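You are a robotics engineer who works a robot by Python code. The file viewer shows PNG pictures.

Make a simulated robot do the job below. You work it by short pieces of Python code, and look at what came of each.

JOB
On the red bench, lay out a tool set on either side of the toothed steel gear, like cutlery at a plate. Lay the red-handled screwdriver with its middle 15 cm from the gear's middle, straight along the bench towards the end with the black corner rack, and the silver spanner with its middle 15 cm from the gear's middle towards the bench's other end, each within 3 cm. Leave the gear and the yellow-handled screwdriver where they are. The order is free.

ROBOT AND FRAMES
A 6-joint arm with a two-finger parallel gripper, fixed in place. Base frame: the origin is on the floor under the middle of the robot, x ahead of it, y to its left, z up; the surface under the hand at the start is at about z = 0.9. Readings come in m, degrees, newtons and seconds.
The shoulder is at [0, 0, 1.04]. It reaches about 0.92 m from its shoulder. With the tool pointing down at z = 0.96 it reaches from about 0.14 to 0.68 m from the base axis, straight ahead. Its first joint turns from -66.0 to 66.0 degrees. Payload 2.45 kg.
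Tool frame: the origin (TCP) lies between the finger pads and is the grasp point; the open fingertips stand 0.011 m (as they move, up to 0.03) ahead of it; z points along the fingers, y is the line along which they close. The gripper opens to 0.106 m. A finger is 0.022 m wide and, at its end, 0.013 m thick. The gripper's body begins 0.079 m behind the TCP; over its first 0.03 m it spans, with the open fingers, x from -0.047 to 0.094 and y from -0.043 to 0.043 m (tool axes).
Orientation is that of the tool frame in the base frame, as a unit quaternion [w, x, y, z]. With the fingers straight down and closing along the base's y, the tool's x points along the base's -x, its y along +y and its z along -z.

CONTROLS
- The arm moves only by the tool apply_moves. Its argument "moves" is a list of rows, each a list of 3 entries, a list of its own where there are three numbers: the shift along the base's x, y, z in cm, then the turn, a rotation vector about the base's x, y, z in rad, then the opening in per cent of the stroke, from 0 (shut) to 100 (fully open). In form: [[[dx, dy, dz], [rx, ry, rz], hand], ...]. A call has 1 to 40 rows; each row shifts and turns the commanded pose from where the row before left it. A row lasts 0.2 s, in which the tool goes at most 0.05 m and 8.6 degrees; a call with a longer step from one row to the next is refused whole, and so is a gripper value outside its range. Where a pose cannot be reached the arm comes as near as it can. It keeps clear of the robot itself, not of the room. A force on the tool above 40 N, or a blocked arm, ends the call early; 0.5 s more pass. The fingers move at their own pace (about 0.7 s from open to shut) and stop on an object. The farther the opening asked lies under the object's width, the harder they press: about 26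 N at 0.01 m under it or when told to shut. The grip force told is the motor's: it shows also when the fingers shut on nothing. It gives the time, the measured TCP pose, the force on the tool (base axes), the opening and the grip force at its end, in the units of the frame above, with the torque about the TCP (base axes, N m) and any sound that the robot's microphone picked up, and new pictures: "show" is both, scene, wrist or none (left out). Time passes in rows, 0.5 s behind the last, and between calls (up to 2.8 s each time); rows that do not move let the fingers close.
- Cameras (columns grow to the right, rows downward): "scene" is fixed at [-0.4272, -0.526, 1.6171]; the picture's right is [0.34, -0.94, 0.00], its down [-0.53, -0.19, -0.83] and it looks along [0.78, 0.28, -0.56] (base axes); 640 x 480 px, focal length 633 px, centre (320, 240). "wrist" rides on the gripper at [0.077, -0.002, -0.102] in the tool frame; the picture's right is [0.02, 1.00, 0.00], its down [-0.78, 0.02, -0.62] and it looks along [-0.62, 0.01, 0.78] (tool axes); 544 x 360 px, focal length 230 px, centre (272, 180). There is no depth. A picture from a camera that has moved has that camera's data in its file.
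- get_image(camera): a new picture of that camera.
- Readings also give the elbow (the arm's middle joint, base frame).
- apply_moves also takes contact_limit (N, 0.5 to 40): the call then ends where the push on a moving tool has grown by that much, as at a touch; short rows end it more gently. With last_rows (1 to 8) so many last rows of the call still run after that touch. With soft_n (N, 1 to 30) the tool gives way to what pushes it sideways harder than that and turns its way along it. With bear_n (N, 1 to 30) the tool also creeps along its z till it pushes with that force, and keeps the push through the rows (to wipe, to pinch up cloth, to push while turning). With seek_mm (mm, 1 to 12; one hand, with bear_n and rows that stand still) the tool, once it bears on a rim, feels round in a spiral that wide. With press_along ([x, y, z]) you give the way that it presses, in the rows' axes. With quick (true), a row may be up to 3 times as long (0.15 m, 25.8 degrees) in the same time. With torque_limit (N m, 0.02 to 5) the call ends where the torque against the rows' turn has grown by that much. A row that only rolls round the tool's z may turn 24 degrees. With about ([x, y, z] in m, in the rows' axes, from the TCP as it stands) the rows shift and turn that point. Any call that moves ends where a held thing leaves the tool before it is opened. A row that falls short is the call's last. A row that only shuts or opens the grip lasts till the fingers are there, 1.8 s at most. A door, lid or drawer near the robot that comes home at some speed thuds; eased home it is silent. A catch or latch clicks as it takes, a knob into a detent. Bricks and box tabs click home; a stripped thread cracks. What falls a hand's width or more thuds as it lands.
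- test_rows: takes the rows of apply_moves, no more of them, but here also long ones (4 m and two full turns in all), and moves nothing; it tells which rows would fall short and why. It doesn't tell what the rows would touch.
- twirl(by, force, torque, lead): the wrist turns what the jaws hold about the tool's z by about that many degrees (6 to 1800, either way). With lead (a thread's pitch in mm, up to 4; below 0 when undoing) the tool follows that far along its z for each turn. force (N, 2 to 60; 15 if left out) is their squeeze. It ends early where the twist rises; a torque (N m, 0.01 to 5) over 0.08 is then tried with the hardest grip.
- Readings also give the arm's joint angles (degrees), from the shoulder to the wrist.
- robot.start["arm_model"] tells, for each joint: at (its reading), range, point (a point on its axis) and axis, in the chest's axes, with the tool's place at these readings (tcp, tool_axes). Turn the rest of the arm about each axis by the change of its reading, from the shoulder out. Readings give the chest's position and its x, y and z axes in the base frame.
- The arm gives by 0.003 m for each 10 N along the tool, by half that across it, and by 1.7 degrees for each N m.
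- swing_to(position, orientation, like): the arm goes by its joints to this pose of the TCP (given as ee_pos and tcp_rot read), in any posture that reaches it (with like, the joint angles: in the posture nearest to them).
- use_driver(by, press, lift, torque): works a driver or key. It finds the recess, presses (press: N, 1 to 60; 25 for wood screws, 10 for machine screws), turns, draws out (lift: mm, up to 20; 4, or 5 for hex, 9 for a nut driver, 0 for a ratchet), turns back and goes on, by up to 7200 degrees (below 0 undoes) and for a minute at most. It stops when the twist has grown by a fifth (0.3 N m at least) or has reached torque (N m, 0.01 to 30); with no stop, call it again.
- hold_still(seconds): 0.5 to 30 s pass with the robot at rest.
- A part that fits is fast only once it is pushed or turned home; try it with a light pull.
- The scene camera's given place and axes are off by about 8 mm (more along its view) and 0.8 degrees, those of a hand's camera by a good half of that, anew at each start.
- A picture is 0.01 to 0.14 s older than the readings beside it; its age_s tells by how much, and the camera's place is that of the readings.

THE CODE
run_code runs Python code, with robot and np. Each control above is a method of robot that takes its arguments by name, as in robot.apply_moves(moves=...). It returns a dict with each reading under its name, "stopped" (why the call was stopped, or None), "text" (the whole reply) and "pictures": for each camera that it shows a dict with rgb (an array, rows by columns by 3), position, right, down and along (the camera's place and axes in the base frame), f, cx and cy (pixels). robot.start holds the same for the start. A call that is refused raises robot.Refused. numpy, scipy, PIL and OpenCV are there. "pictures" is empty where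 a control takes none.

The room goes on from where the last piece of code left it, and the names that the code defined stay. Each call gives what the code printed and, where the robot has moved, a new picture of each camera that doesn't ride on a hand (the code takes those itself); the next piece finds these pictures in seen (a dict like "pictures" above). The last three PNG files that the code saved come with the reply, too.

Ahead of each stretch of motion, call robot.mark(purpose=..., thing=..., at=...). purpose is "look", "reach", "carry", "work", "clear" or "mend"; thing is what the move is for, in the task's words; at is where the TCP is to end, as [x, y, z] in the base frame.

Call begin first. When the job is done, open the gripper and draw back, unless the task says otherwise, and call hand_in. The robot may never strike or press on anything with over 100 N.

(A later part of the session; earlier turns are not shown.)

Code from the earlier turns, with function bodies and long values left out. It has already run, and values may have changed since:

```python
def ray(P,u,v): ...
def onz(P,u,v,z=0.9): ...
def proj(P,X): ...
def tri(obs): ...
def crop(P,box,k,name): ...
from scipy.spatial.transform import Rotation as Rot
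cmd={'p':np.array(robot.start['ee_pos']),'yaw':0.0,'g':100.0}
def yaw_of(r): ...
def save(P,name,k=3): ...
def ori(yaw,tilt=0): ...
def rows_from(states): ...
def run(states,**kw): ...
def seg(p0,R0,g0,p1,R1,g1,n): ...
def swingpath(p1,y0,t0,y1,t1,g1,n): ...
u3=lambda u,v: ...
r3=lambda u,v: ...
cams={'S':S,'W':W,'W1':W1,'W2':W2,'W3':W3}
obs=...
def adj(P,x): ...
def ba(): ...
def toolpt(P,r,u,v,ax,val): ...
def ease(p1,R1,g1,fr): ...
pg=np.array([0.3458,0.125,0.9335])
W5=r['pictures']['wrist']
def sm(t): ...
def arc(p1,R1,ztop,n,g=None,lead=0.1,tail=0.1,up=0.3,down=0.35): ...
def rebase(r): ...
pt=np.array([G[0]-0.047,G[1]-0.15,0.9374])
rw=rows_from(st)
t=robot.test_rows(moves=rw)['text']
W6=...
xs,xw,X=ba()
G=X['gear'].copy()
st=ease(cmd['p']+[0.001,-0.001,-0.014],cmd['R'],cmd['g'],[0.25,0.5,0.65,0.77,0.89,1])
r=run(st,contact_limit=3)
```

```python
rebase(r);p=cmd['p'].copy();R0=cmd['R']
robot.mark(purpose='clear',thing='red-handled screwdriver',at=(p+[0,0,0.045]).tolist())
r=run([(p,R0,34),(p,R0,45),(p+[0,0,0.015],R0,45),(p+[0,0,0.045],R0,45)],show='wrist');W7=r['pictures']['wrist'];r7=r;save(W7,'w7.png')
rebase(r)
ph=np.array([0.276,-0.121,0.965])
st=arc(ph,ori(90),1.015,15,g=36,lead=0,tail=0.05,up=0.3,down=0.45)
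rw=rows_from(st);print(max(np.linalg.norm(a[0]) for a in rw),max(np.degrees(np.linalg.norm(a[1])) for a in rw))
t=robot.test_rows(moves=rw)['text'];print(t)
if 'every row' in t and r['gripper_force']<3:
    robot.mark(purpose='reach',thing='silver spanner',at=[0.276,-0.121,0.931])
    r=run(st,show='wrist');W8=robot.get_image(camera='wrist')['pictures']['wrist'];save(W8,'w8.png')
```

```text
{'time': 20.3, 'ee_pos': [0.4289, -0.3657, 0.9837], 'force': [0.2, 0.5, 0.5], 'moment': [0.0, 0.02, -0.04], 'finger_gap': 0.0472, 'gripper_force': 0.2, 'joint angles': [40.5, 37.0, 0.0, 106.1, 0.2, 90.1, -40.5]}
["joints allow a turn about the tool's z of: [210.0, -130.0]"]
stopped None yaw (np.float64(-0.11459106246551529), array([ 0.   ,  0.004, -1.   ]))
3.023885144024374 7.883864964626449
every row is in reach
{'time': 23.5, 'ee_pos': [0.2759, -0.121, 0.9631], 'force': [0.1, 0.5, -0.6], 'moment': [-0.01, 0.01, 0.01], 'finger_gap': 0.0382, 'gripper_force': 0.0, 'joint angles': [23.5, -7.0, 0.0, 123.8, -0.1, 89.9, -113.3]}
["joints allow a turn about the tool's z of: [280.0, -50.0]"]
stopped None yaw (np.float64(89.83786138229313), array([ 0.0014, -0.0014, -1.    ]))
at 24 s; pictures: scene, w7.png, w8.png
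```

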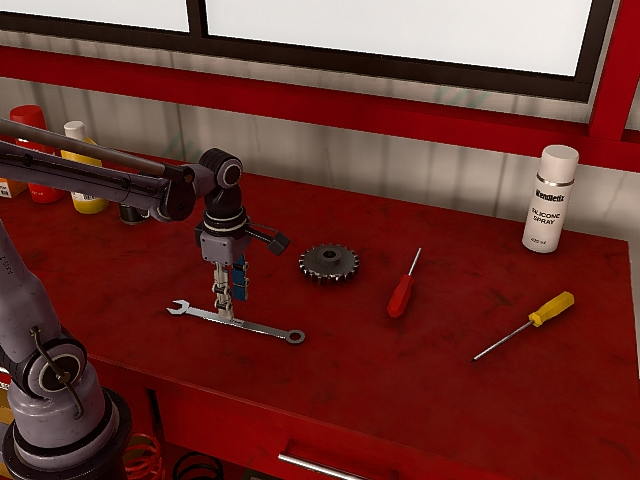

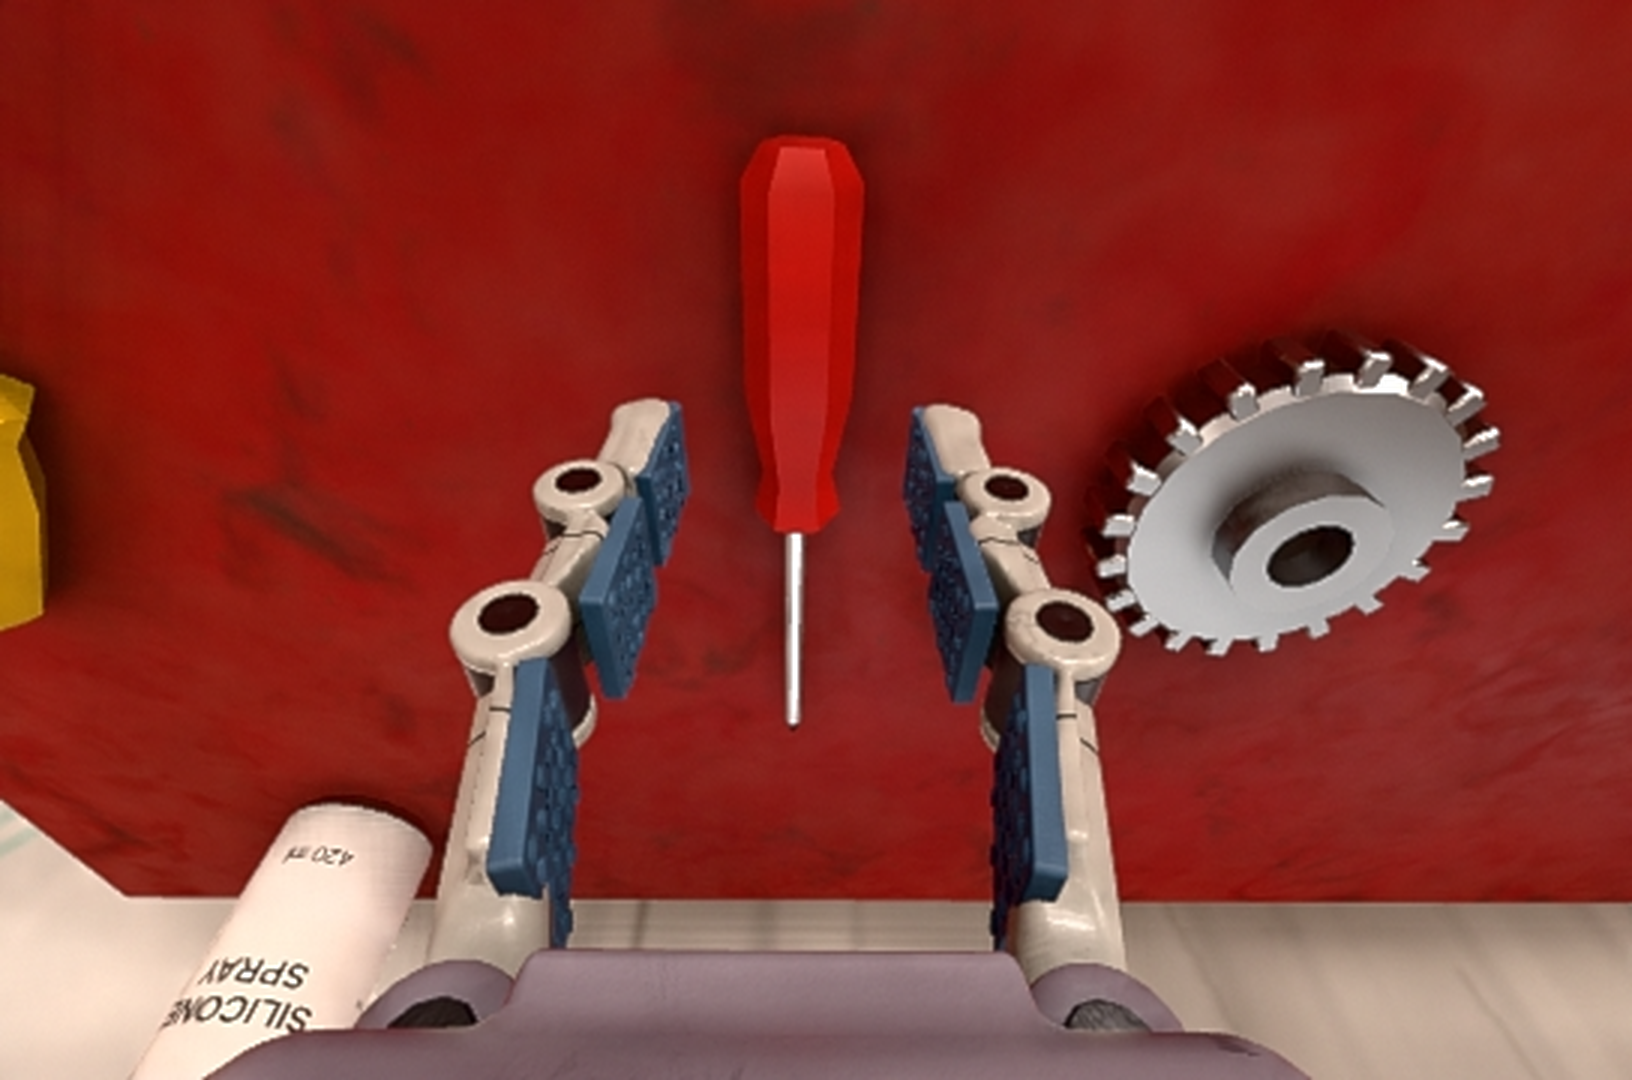

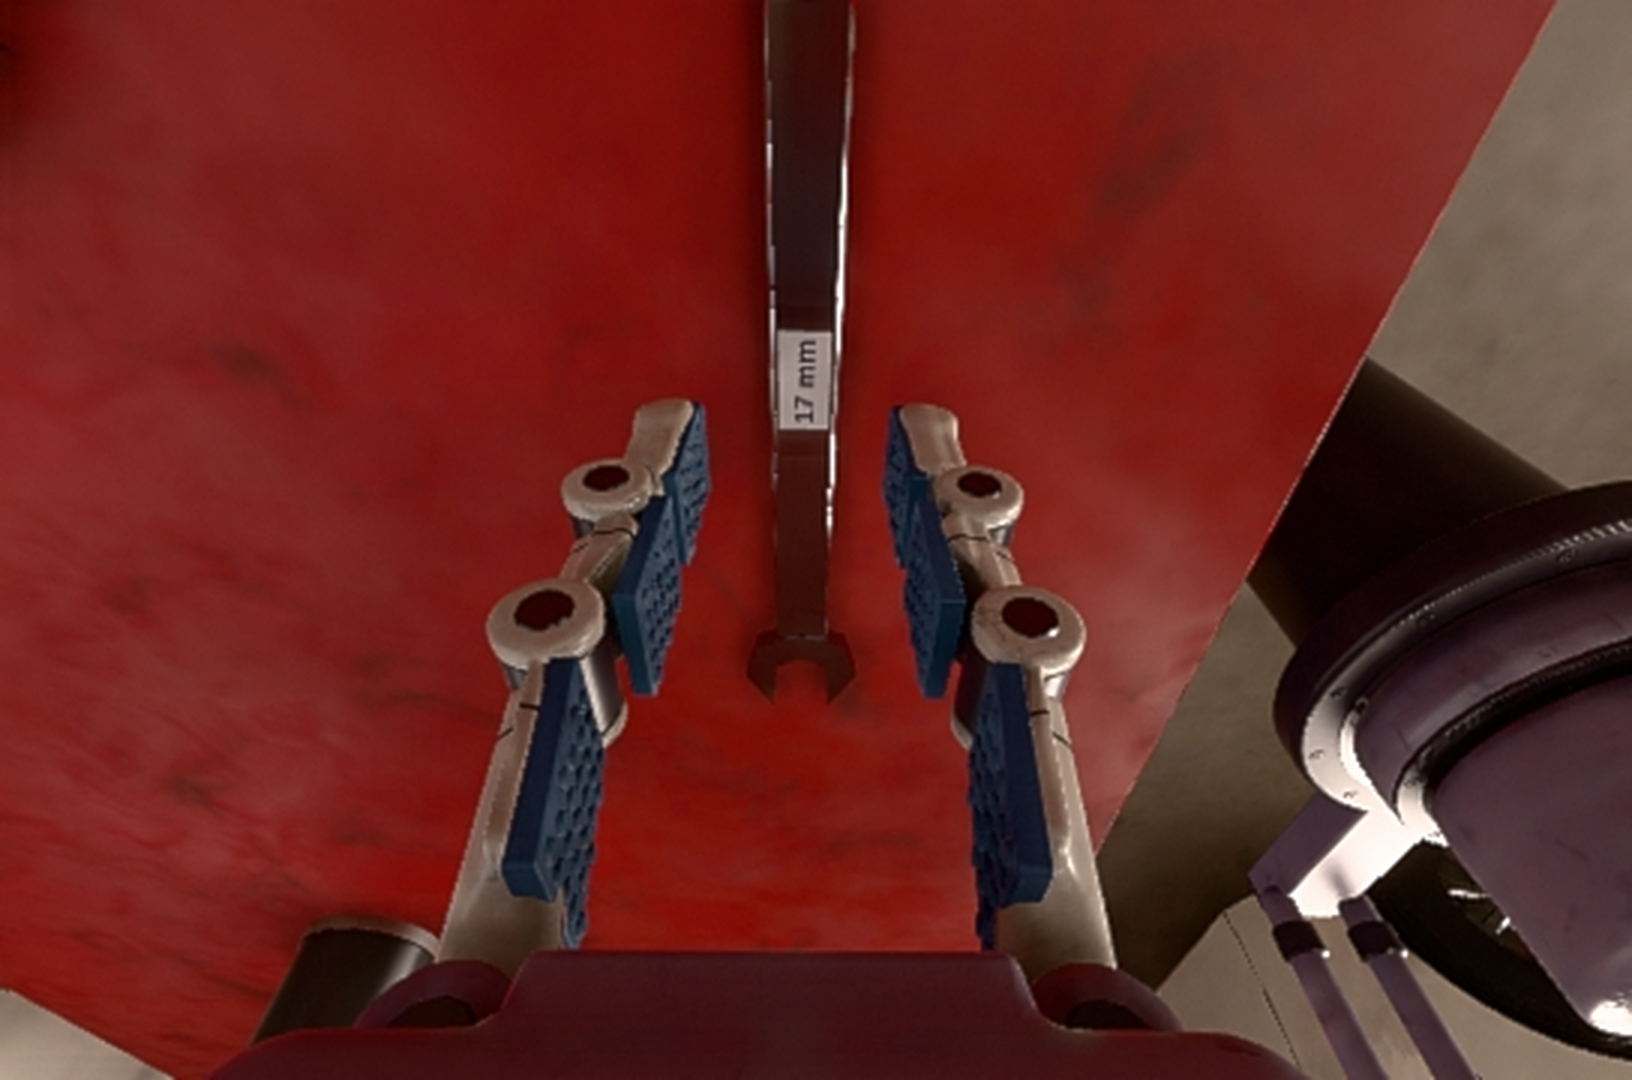

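```python
cams['W7']=W7;cams['W8']=W8
obs['gear']['W7']=u3(1311,556);obs['label']['W8']=u3(804,382);obs['jaw1']['W8']=u3(773,704);obs['jaw2']['W8']=u3(829,704)
xs,xw,X=ba();G=X['gear'].copy()
A=adj(W8,xw);print([onz(A,u/3,v/3,0.907) for u,v in[(765,20),(854,20),(770,380),(840,380),(776,625),(828,625)]])
rebase(r)
robot.mark(purpose='reach',thing='silver spanner',at=[0.2752,-0.121,0.931])
zs=[0.953,0.944,0.938,0.935,0.933,0.931,0.929,0.927,0.925,0.923]
st=[(np.array([0.2752,-0.121,z]),ori(90),33) for z in zs]
r=run(st,contact_limit=3,show='wrist');save(r['pictures']['wrist'],'w9.png')
```

```text
rms 0.5384932730069474 [-0.0021  0.0037  0.0069  0.0053  0.0035  0.0036  0.0022  0.0009 -0.0021
 -0.0025  0.009  -0.0006]
gear [ 0.4768 -0.216   0.9348] [0.0007 0.0006 0.001 ]
tip [ 0.3728 -0.0293  0.918 ] [0.0004 0.0006 0.0012]
neck [0.3531 0.0722 0.9205] [0.0008 0.0013 0.0017]
end [0.3354 0.175  0.9199] [0.0006 0.0005 0.0017]
ring [ 0.2761 -0.228   0.9093] [0.0007 0.0008 0.0013]
label [ 0.276  -0.1214  0.9085] [0.0004 0.0004 0.0012]
jaw1 [0.2854 0.0031 0.9102] [0.0005 0.0008 0.0015]
jaw2 [0.2653 0.0023 0.9092] [0.0004 0.0005 0.0012]
filtertop [0.507  0.2156 0.99  ] [0.0027 0.0035 0.0024]
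[array([ 0.2842, -0.1931,  0.907 ]), array([ 0.2677, -0.1935,  0.907 ]), array([ 0.2845, -0.1211,  0.907 ]), array([ 0.267 , -0.1215,  0.907 ]), array([ 0.2839, -0.0344,  0.907 ]), array([ 0.2669, -0.0347,  0.907 ])]
{'time': 26.1, 'ee_pos': [0.2728, -0.1185, 0.9299], 'force': [-0.6, -1.1, -0.3], 'moment': [0.01, 0.0, 0.0], 'finger_gap': 0.0351, 'gripper_force': 0.1, 'joint angles': [23.5, -2.1, 0.0, 132.9, 0.0, 89.9, -113.8]}
["joints allow a turn about the tool's z of: [280.0, -50.0]", "stopped in row 9: the force on the tool changed by as much as was asked; the commanded pose now lies on the row's line, as far along as the tool got"]
stopped stopped in row 9: the force on the tool changed by as much as was asked; the commanded pose now lies on the row's line, as far along as the tool got yaw (np.float64(90.32421927312012), array([-0.0014, -0.0014, -1.    ]))
at 26 s; pictures: scene, w9.png
```

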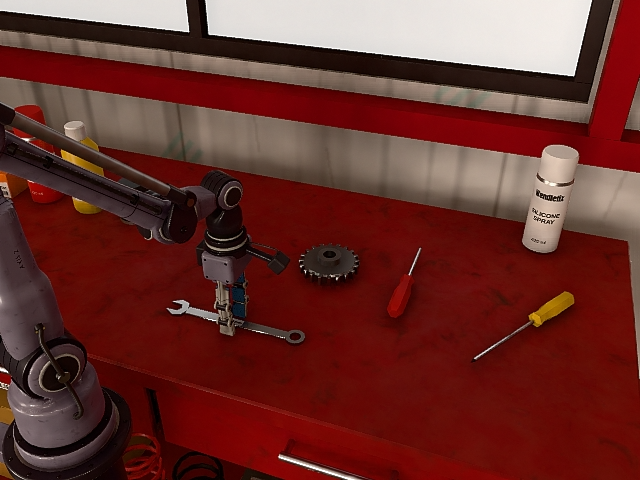

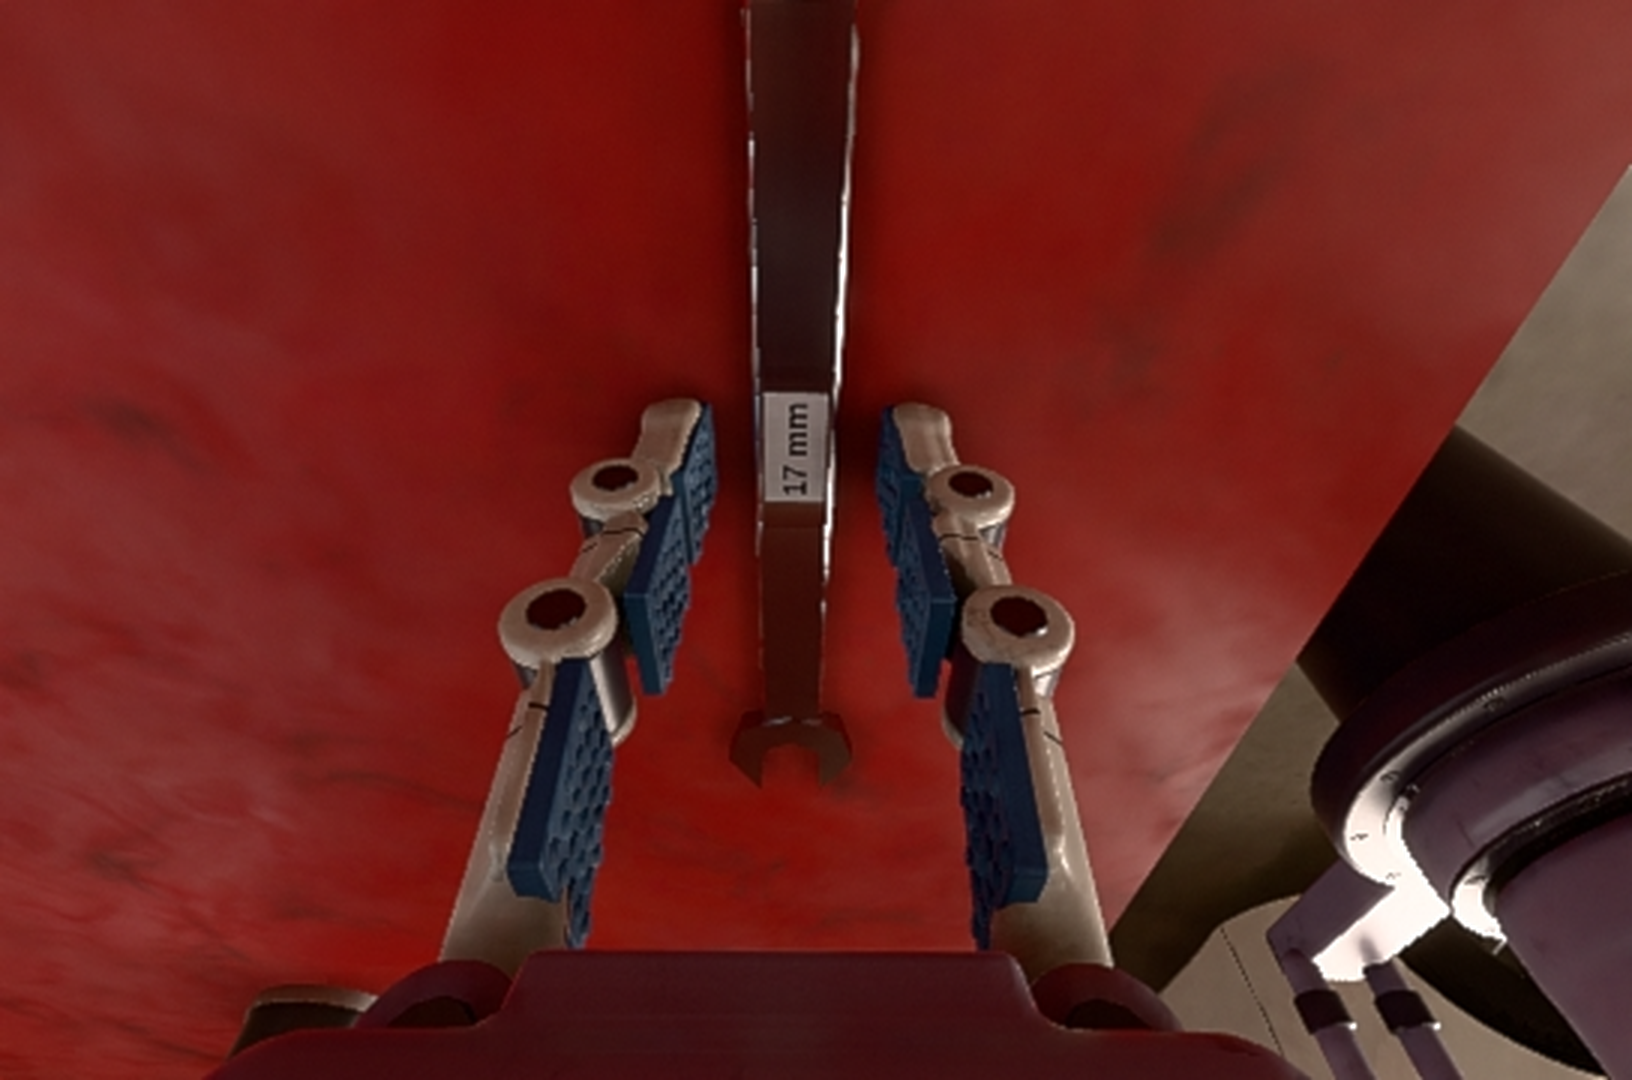

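```python
rebase(r);p=cmd['p']+[0,0,0.0008];R0=cmd['R']
r=run([(p,R0,24),(p,R0,0),(p,R0,0)],show='wrist');W10=r['pictures']['wrist'];save(W10,'w10.png');r10=r
```

```text
{'time': 27.3, 'ee_pos': [0.2743, -0.119, 0.9309], 'force': [-0.1, -0.1, -0.3], 'moment': [0.0, -0.01, -0.01], 'finger_gap': 0.0175, 'gripper_force': 25.6, 'joint angles': [23.5, -2.2, 0.0, 132.7, -0.1, 90.0, -113.8]}
['mean force: [-0.12, -0.05, -0.16]', "joints allow a turn about the tool's z of: [280.0, -50.0]"]
stopped None yaw (np.float64(90.32421927312012), array([-0.0014, -0.0014, -1.    ]))
at 27 s; pictures: scene, w10.png
```

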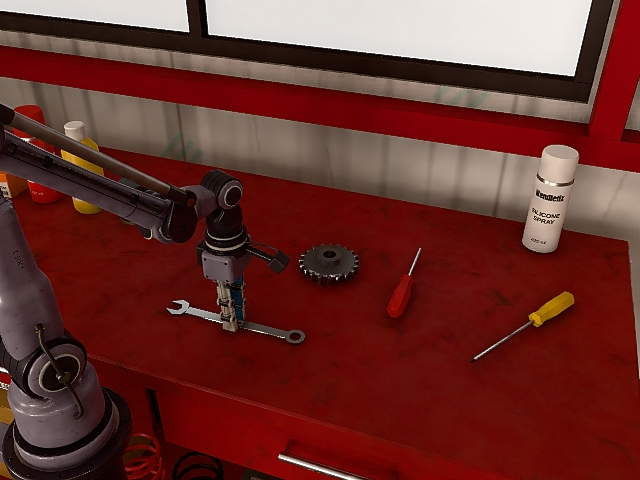

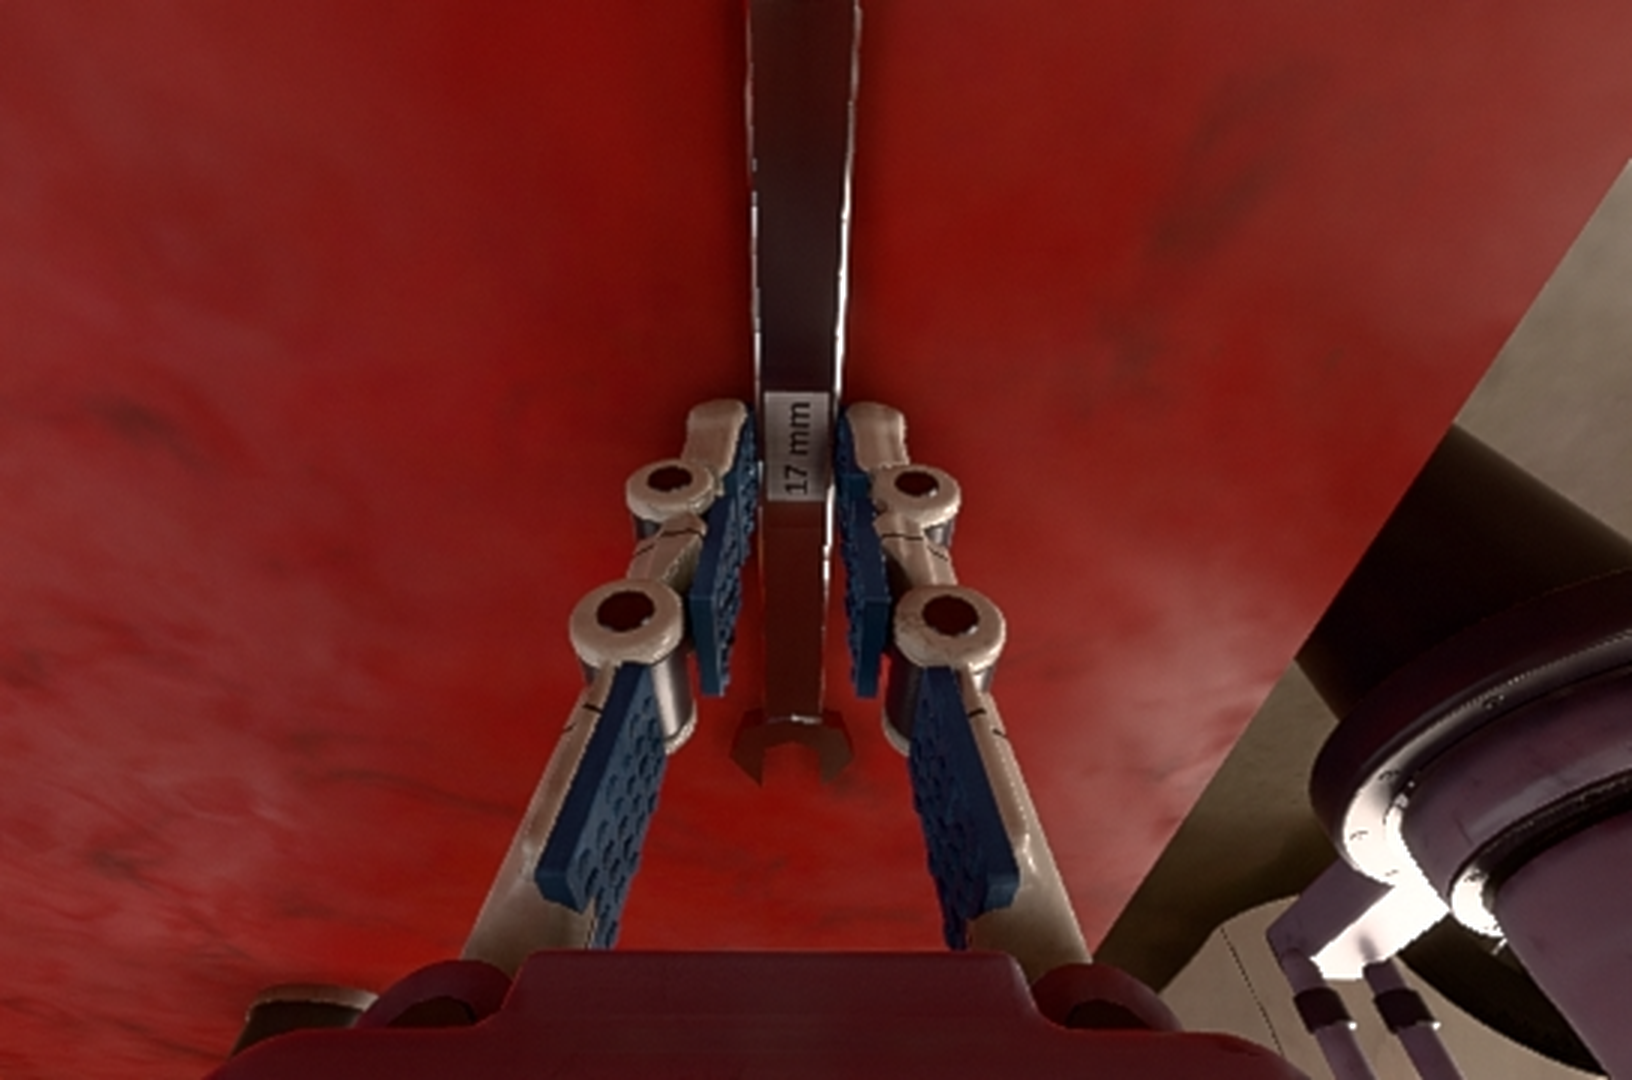

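```python
rebase(r)
pt=np.array([G[0]+0.001,G[1]+0.15,0.9309])
st=arc(pt+[0,0,0.012],ori(0),0.99,17)
rw=rows_from(st);print(max(np.linalg.norm(a[0]) for a in rw),max(np.degrees(np.linalg.norm(a[1])) for a in rw))
t=robot.test_rows(moves=rw)['text'];print(t)
if 'every row' in t:
    robot.mark(purpose='carry',thing='silver spanner',at=pt.tolist())
    r=run(st,show='wrist');W11=r['pictures']['wrist']
    if not r['stopped'] and 0.015<r['finger_gap']<0.02:
        rebase(r)
        st=ease(cmd['p']+[0,0,-0.016],cmd['R'],cmd['g'],[0.25,0.5,0.65,0.77,0.89,1])
        r=run(st,contact_limit=3,show='wrist');W11=r['pictures']['wrist']
    save(W11,'w11.png')
```

```text
2.314749874680997 8.292881466074958
every row is in reach
{'time': 31.1, 'ee_pos': [0.4786, -0.0659, 0.9429], 'force': [0.5, 0.5, -1.3], 'moment': [0.0, 0.0, 0.02], 'finger_gap': 0.0175, 'gripper_force': 25.9, 'joint angles': [8.0, 26.2, 0.0, 121.5, 0.1, 89.8, -7.9]}
["joints allow a turn about the tool's z of: [180.0, -160.0]"]
stopped None yaw (np.float64(-0.11482104772023606), array([ 0.004,  0.002, -1.   ]))
{'time': 32.9, 'ee_pos': [0.4797, -0.0661, 0.929], 'force': [0.2, 0.3, 1.3], 'moment': [0.01, 0.11, -0.02], 'finger_gap': 0.0175, 'gripper_force': 26.3, 'joint angles': [8.0, 27.6, 0.0, 123.8, 0.1, 90.0, -7.9]}
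["joints allow a turn about the tool's z of: [180.0, -160.0]", "stopped in row 6: the force on the tool changed by as much as was asked; the commanded pose now lies on the row's line, as far along as the tool got"]
stopped stopped in row 6: the force on the tool changed by as much as was asked; the commanded pose now lies on the row's line, as far along as the tool got yaw (np.float64(-0.22918281247557193), array([ 0.,  0., -1.]))
at 33 s; pictures: scene, w11.png
```

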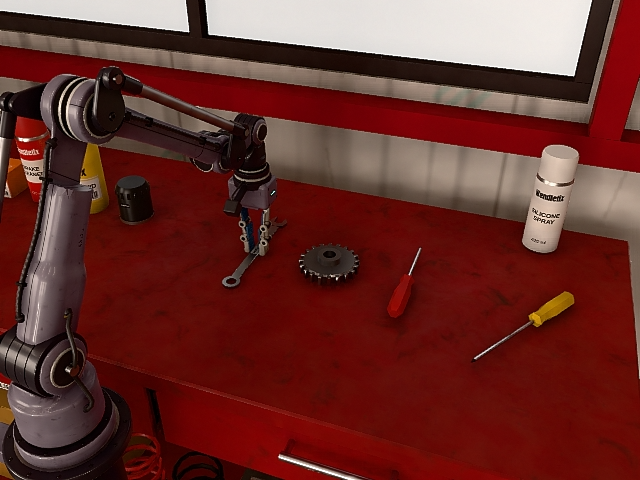

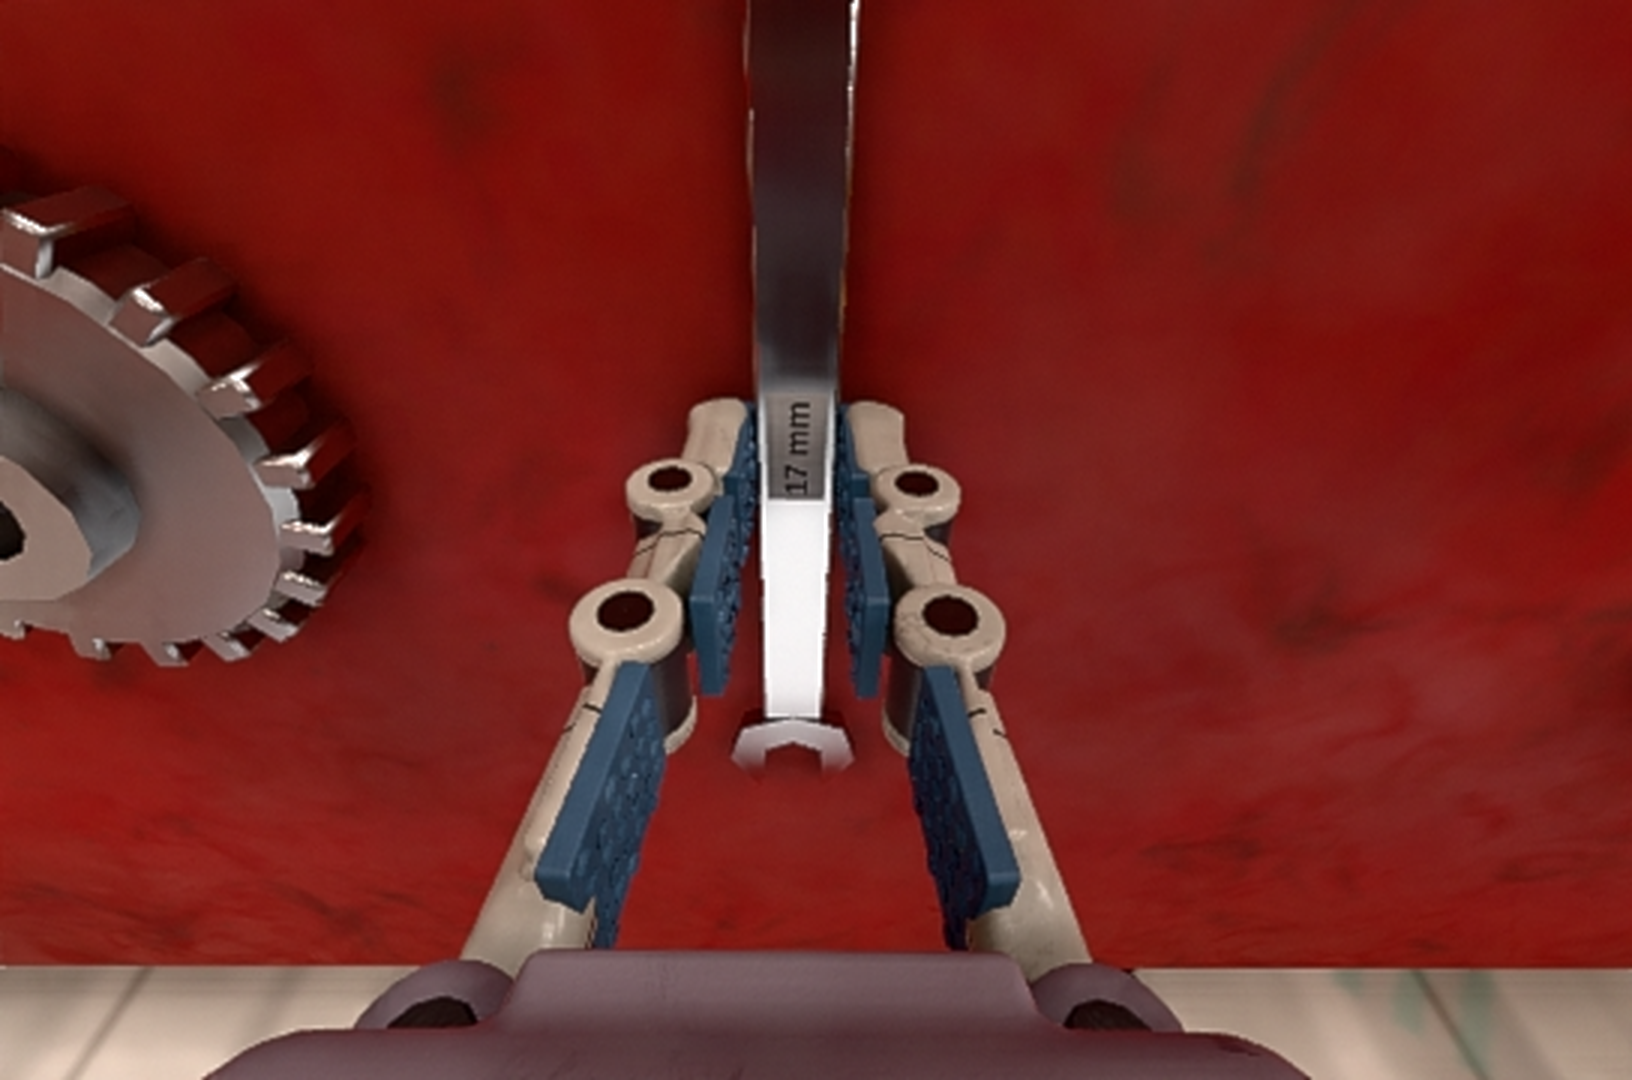

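```python
rebase(r);p=cmd['p'].copy();R0=cmd['R']
offs=[([0,0,0],26),([0,0,0],38),([0,0,0.015],38),([-0.003,0,0.045],50),([-0.015,0,0.085],70),([-0.038,0,0.122],90),([-0.065,0,0.152],100),([-0.088,0,0.172],100),([-0.1,0,0.18],100)]
robot.mark(purpose='clear',thing='silver spanner',at=(p+offs[-1][0]).tolist())
r=run([(p+o,R0,g) for o,g in offs])
W12=robot.get_image(camera='wrist')['pictures']['wrist'];S12=robot.get_image(camera='scene')['pictures']['scene']
save(W12,'w12.png');save(S12,'s12.png')
```

```text
{'time': 35.6, 'ee_pos': [0.3795, -0.0688, 1.1101], 'force': [-0.4, 0.5, -0.2], 'moment': [0.0, -0.03, 0.02], 'finger_gap': 0.1057, 'gripper_force': 0.0, 'joint angles': [10.3, -0.3, 0.0, 93.4, 0.1, 90.0, -10.1]}
["joints allow a turn about the tool's z of: [180.0, -160.0]"]
stopped None yaw (np.float64(-0.22918281247557193), array([ 0.,  0., -1.]))
at 36 s; pictures: scene, w12.png, s12.png
```

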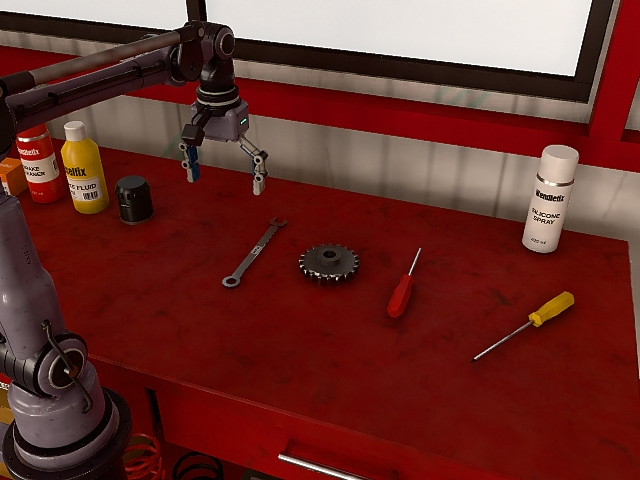

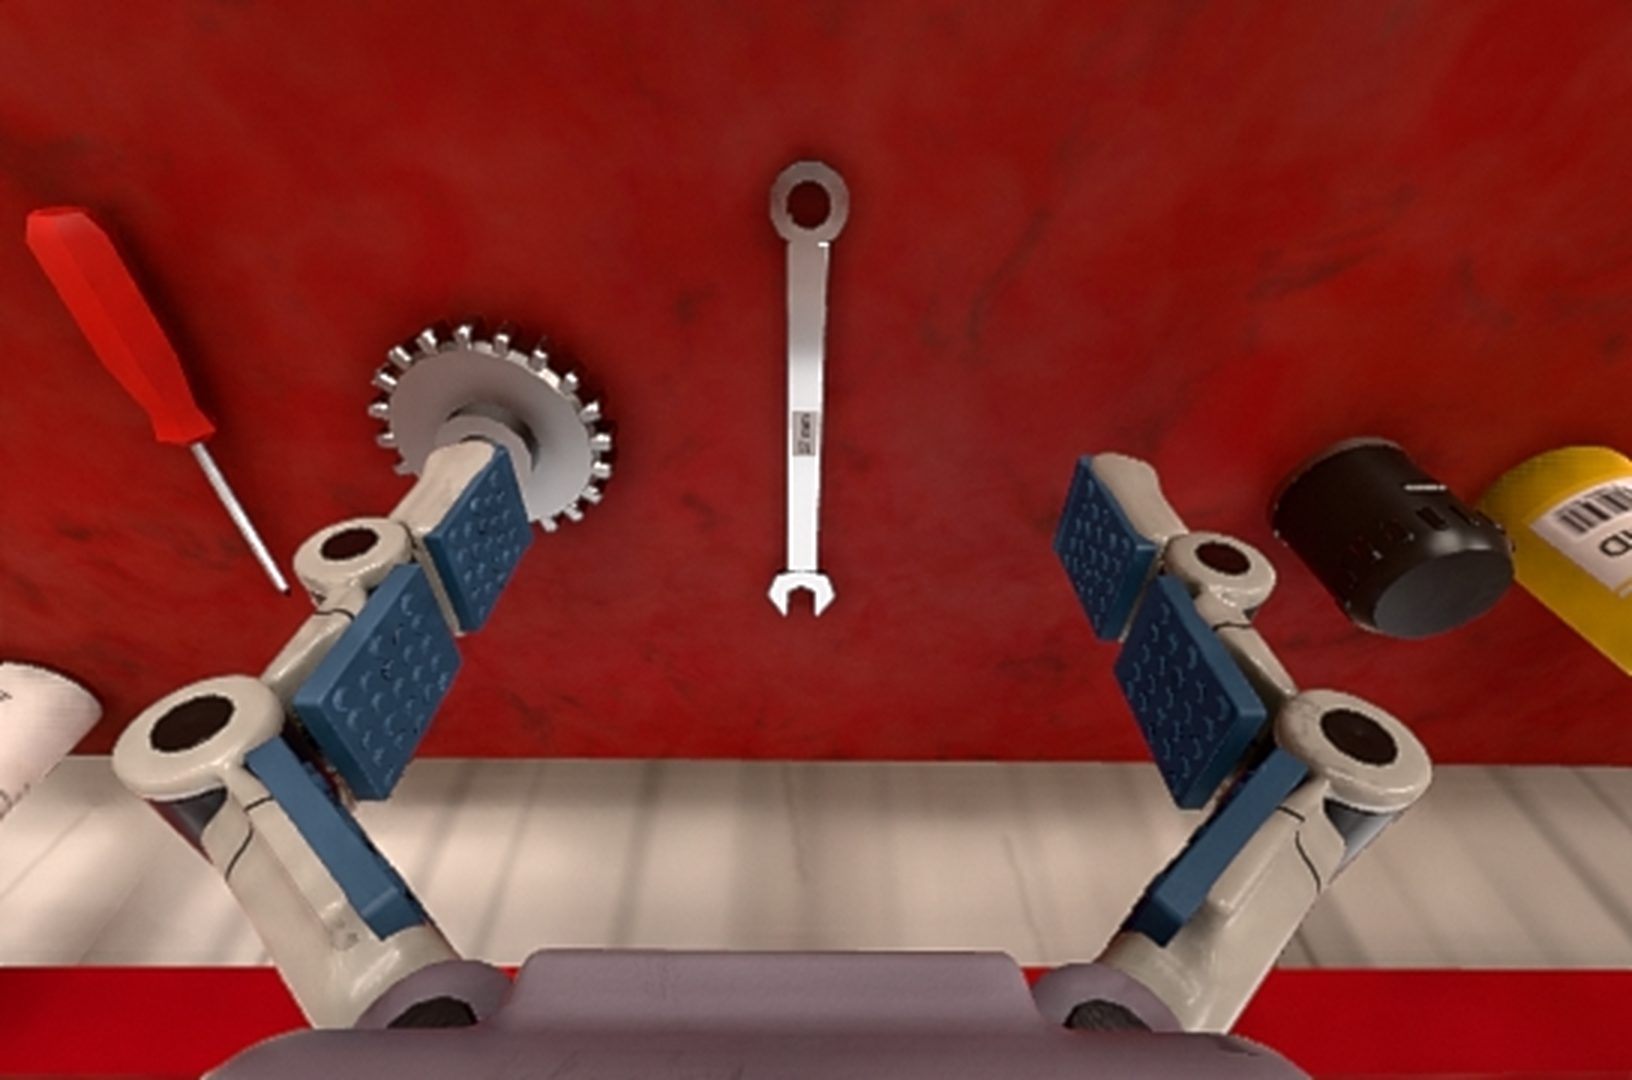

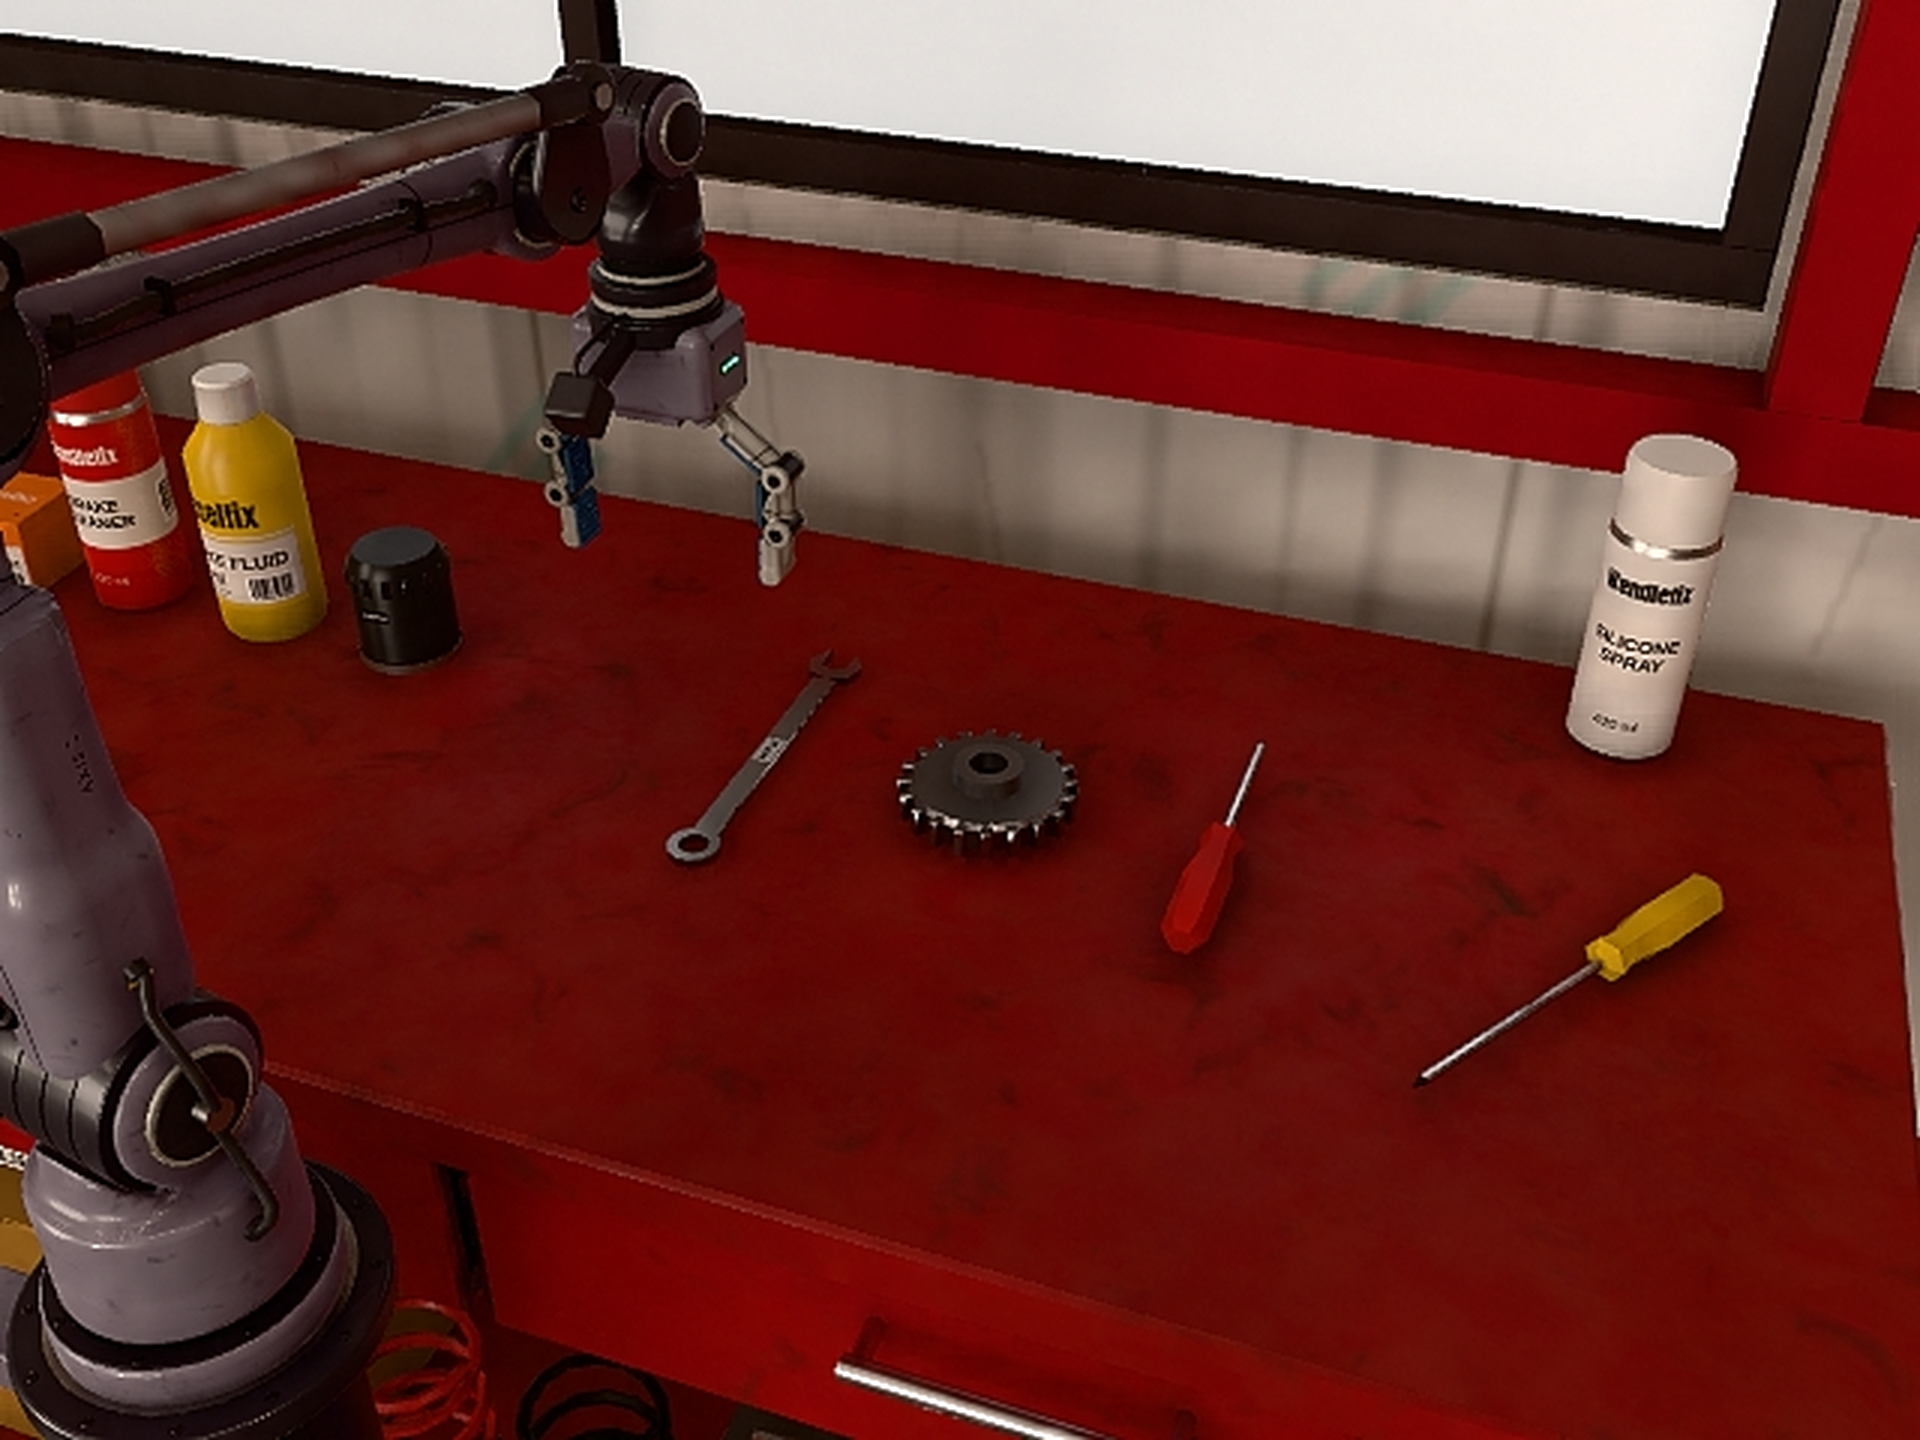

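```python
As,Aw=adj(S12,xs),adj(W12,xw)
T=lambda a,b:tri([(As,*u3(*a)),(Aw,*u3(*b))])[0]
tip=T((1262,739),(290,596));end=T((1181,941),(54,213));lab=T((768,749),(805,434))
print('screwdriver',(tip+end)/2-G,'spanner',lab-G,'gear now',onz(As,988/3,763/3,G[2])-G)
```

```text
screwdriver [ 0.0061 -0.1498 -0.0196] spanner [ 0.0005  0.1489 -0.0253] gear now [-0.0002 -0.0011  0.    ]
at 36 s; pictures: none, as the robot has not moved
```

Request:
hand_in()

```text
Handed in.
```

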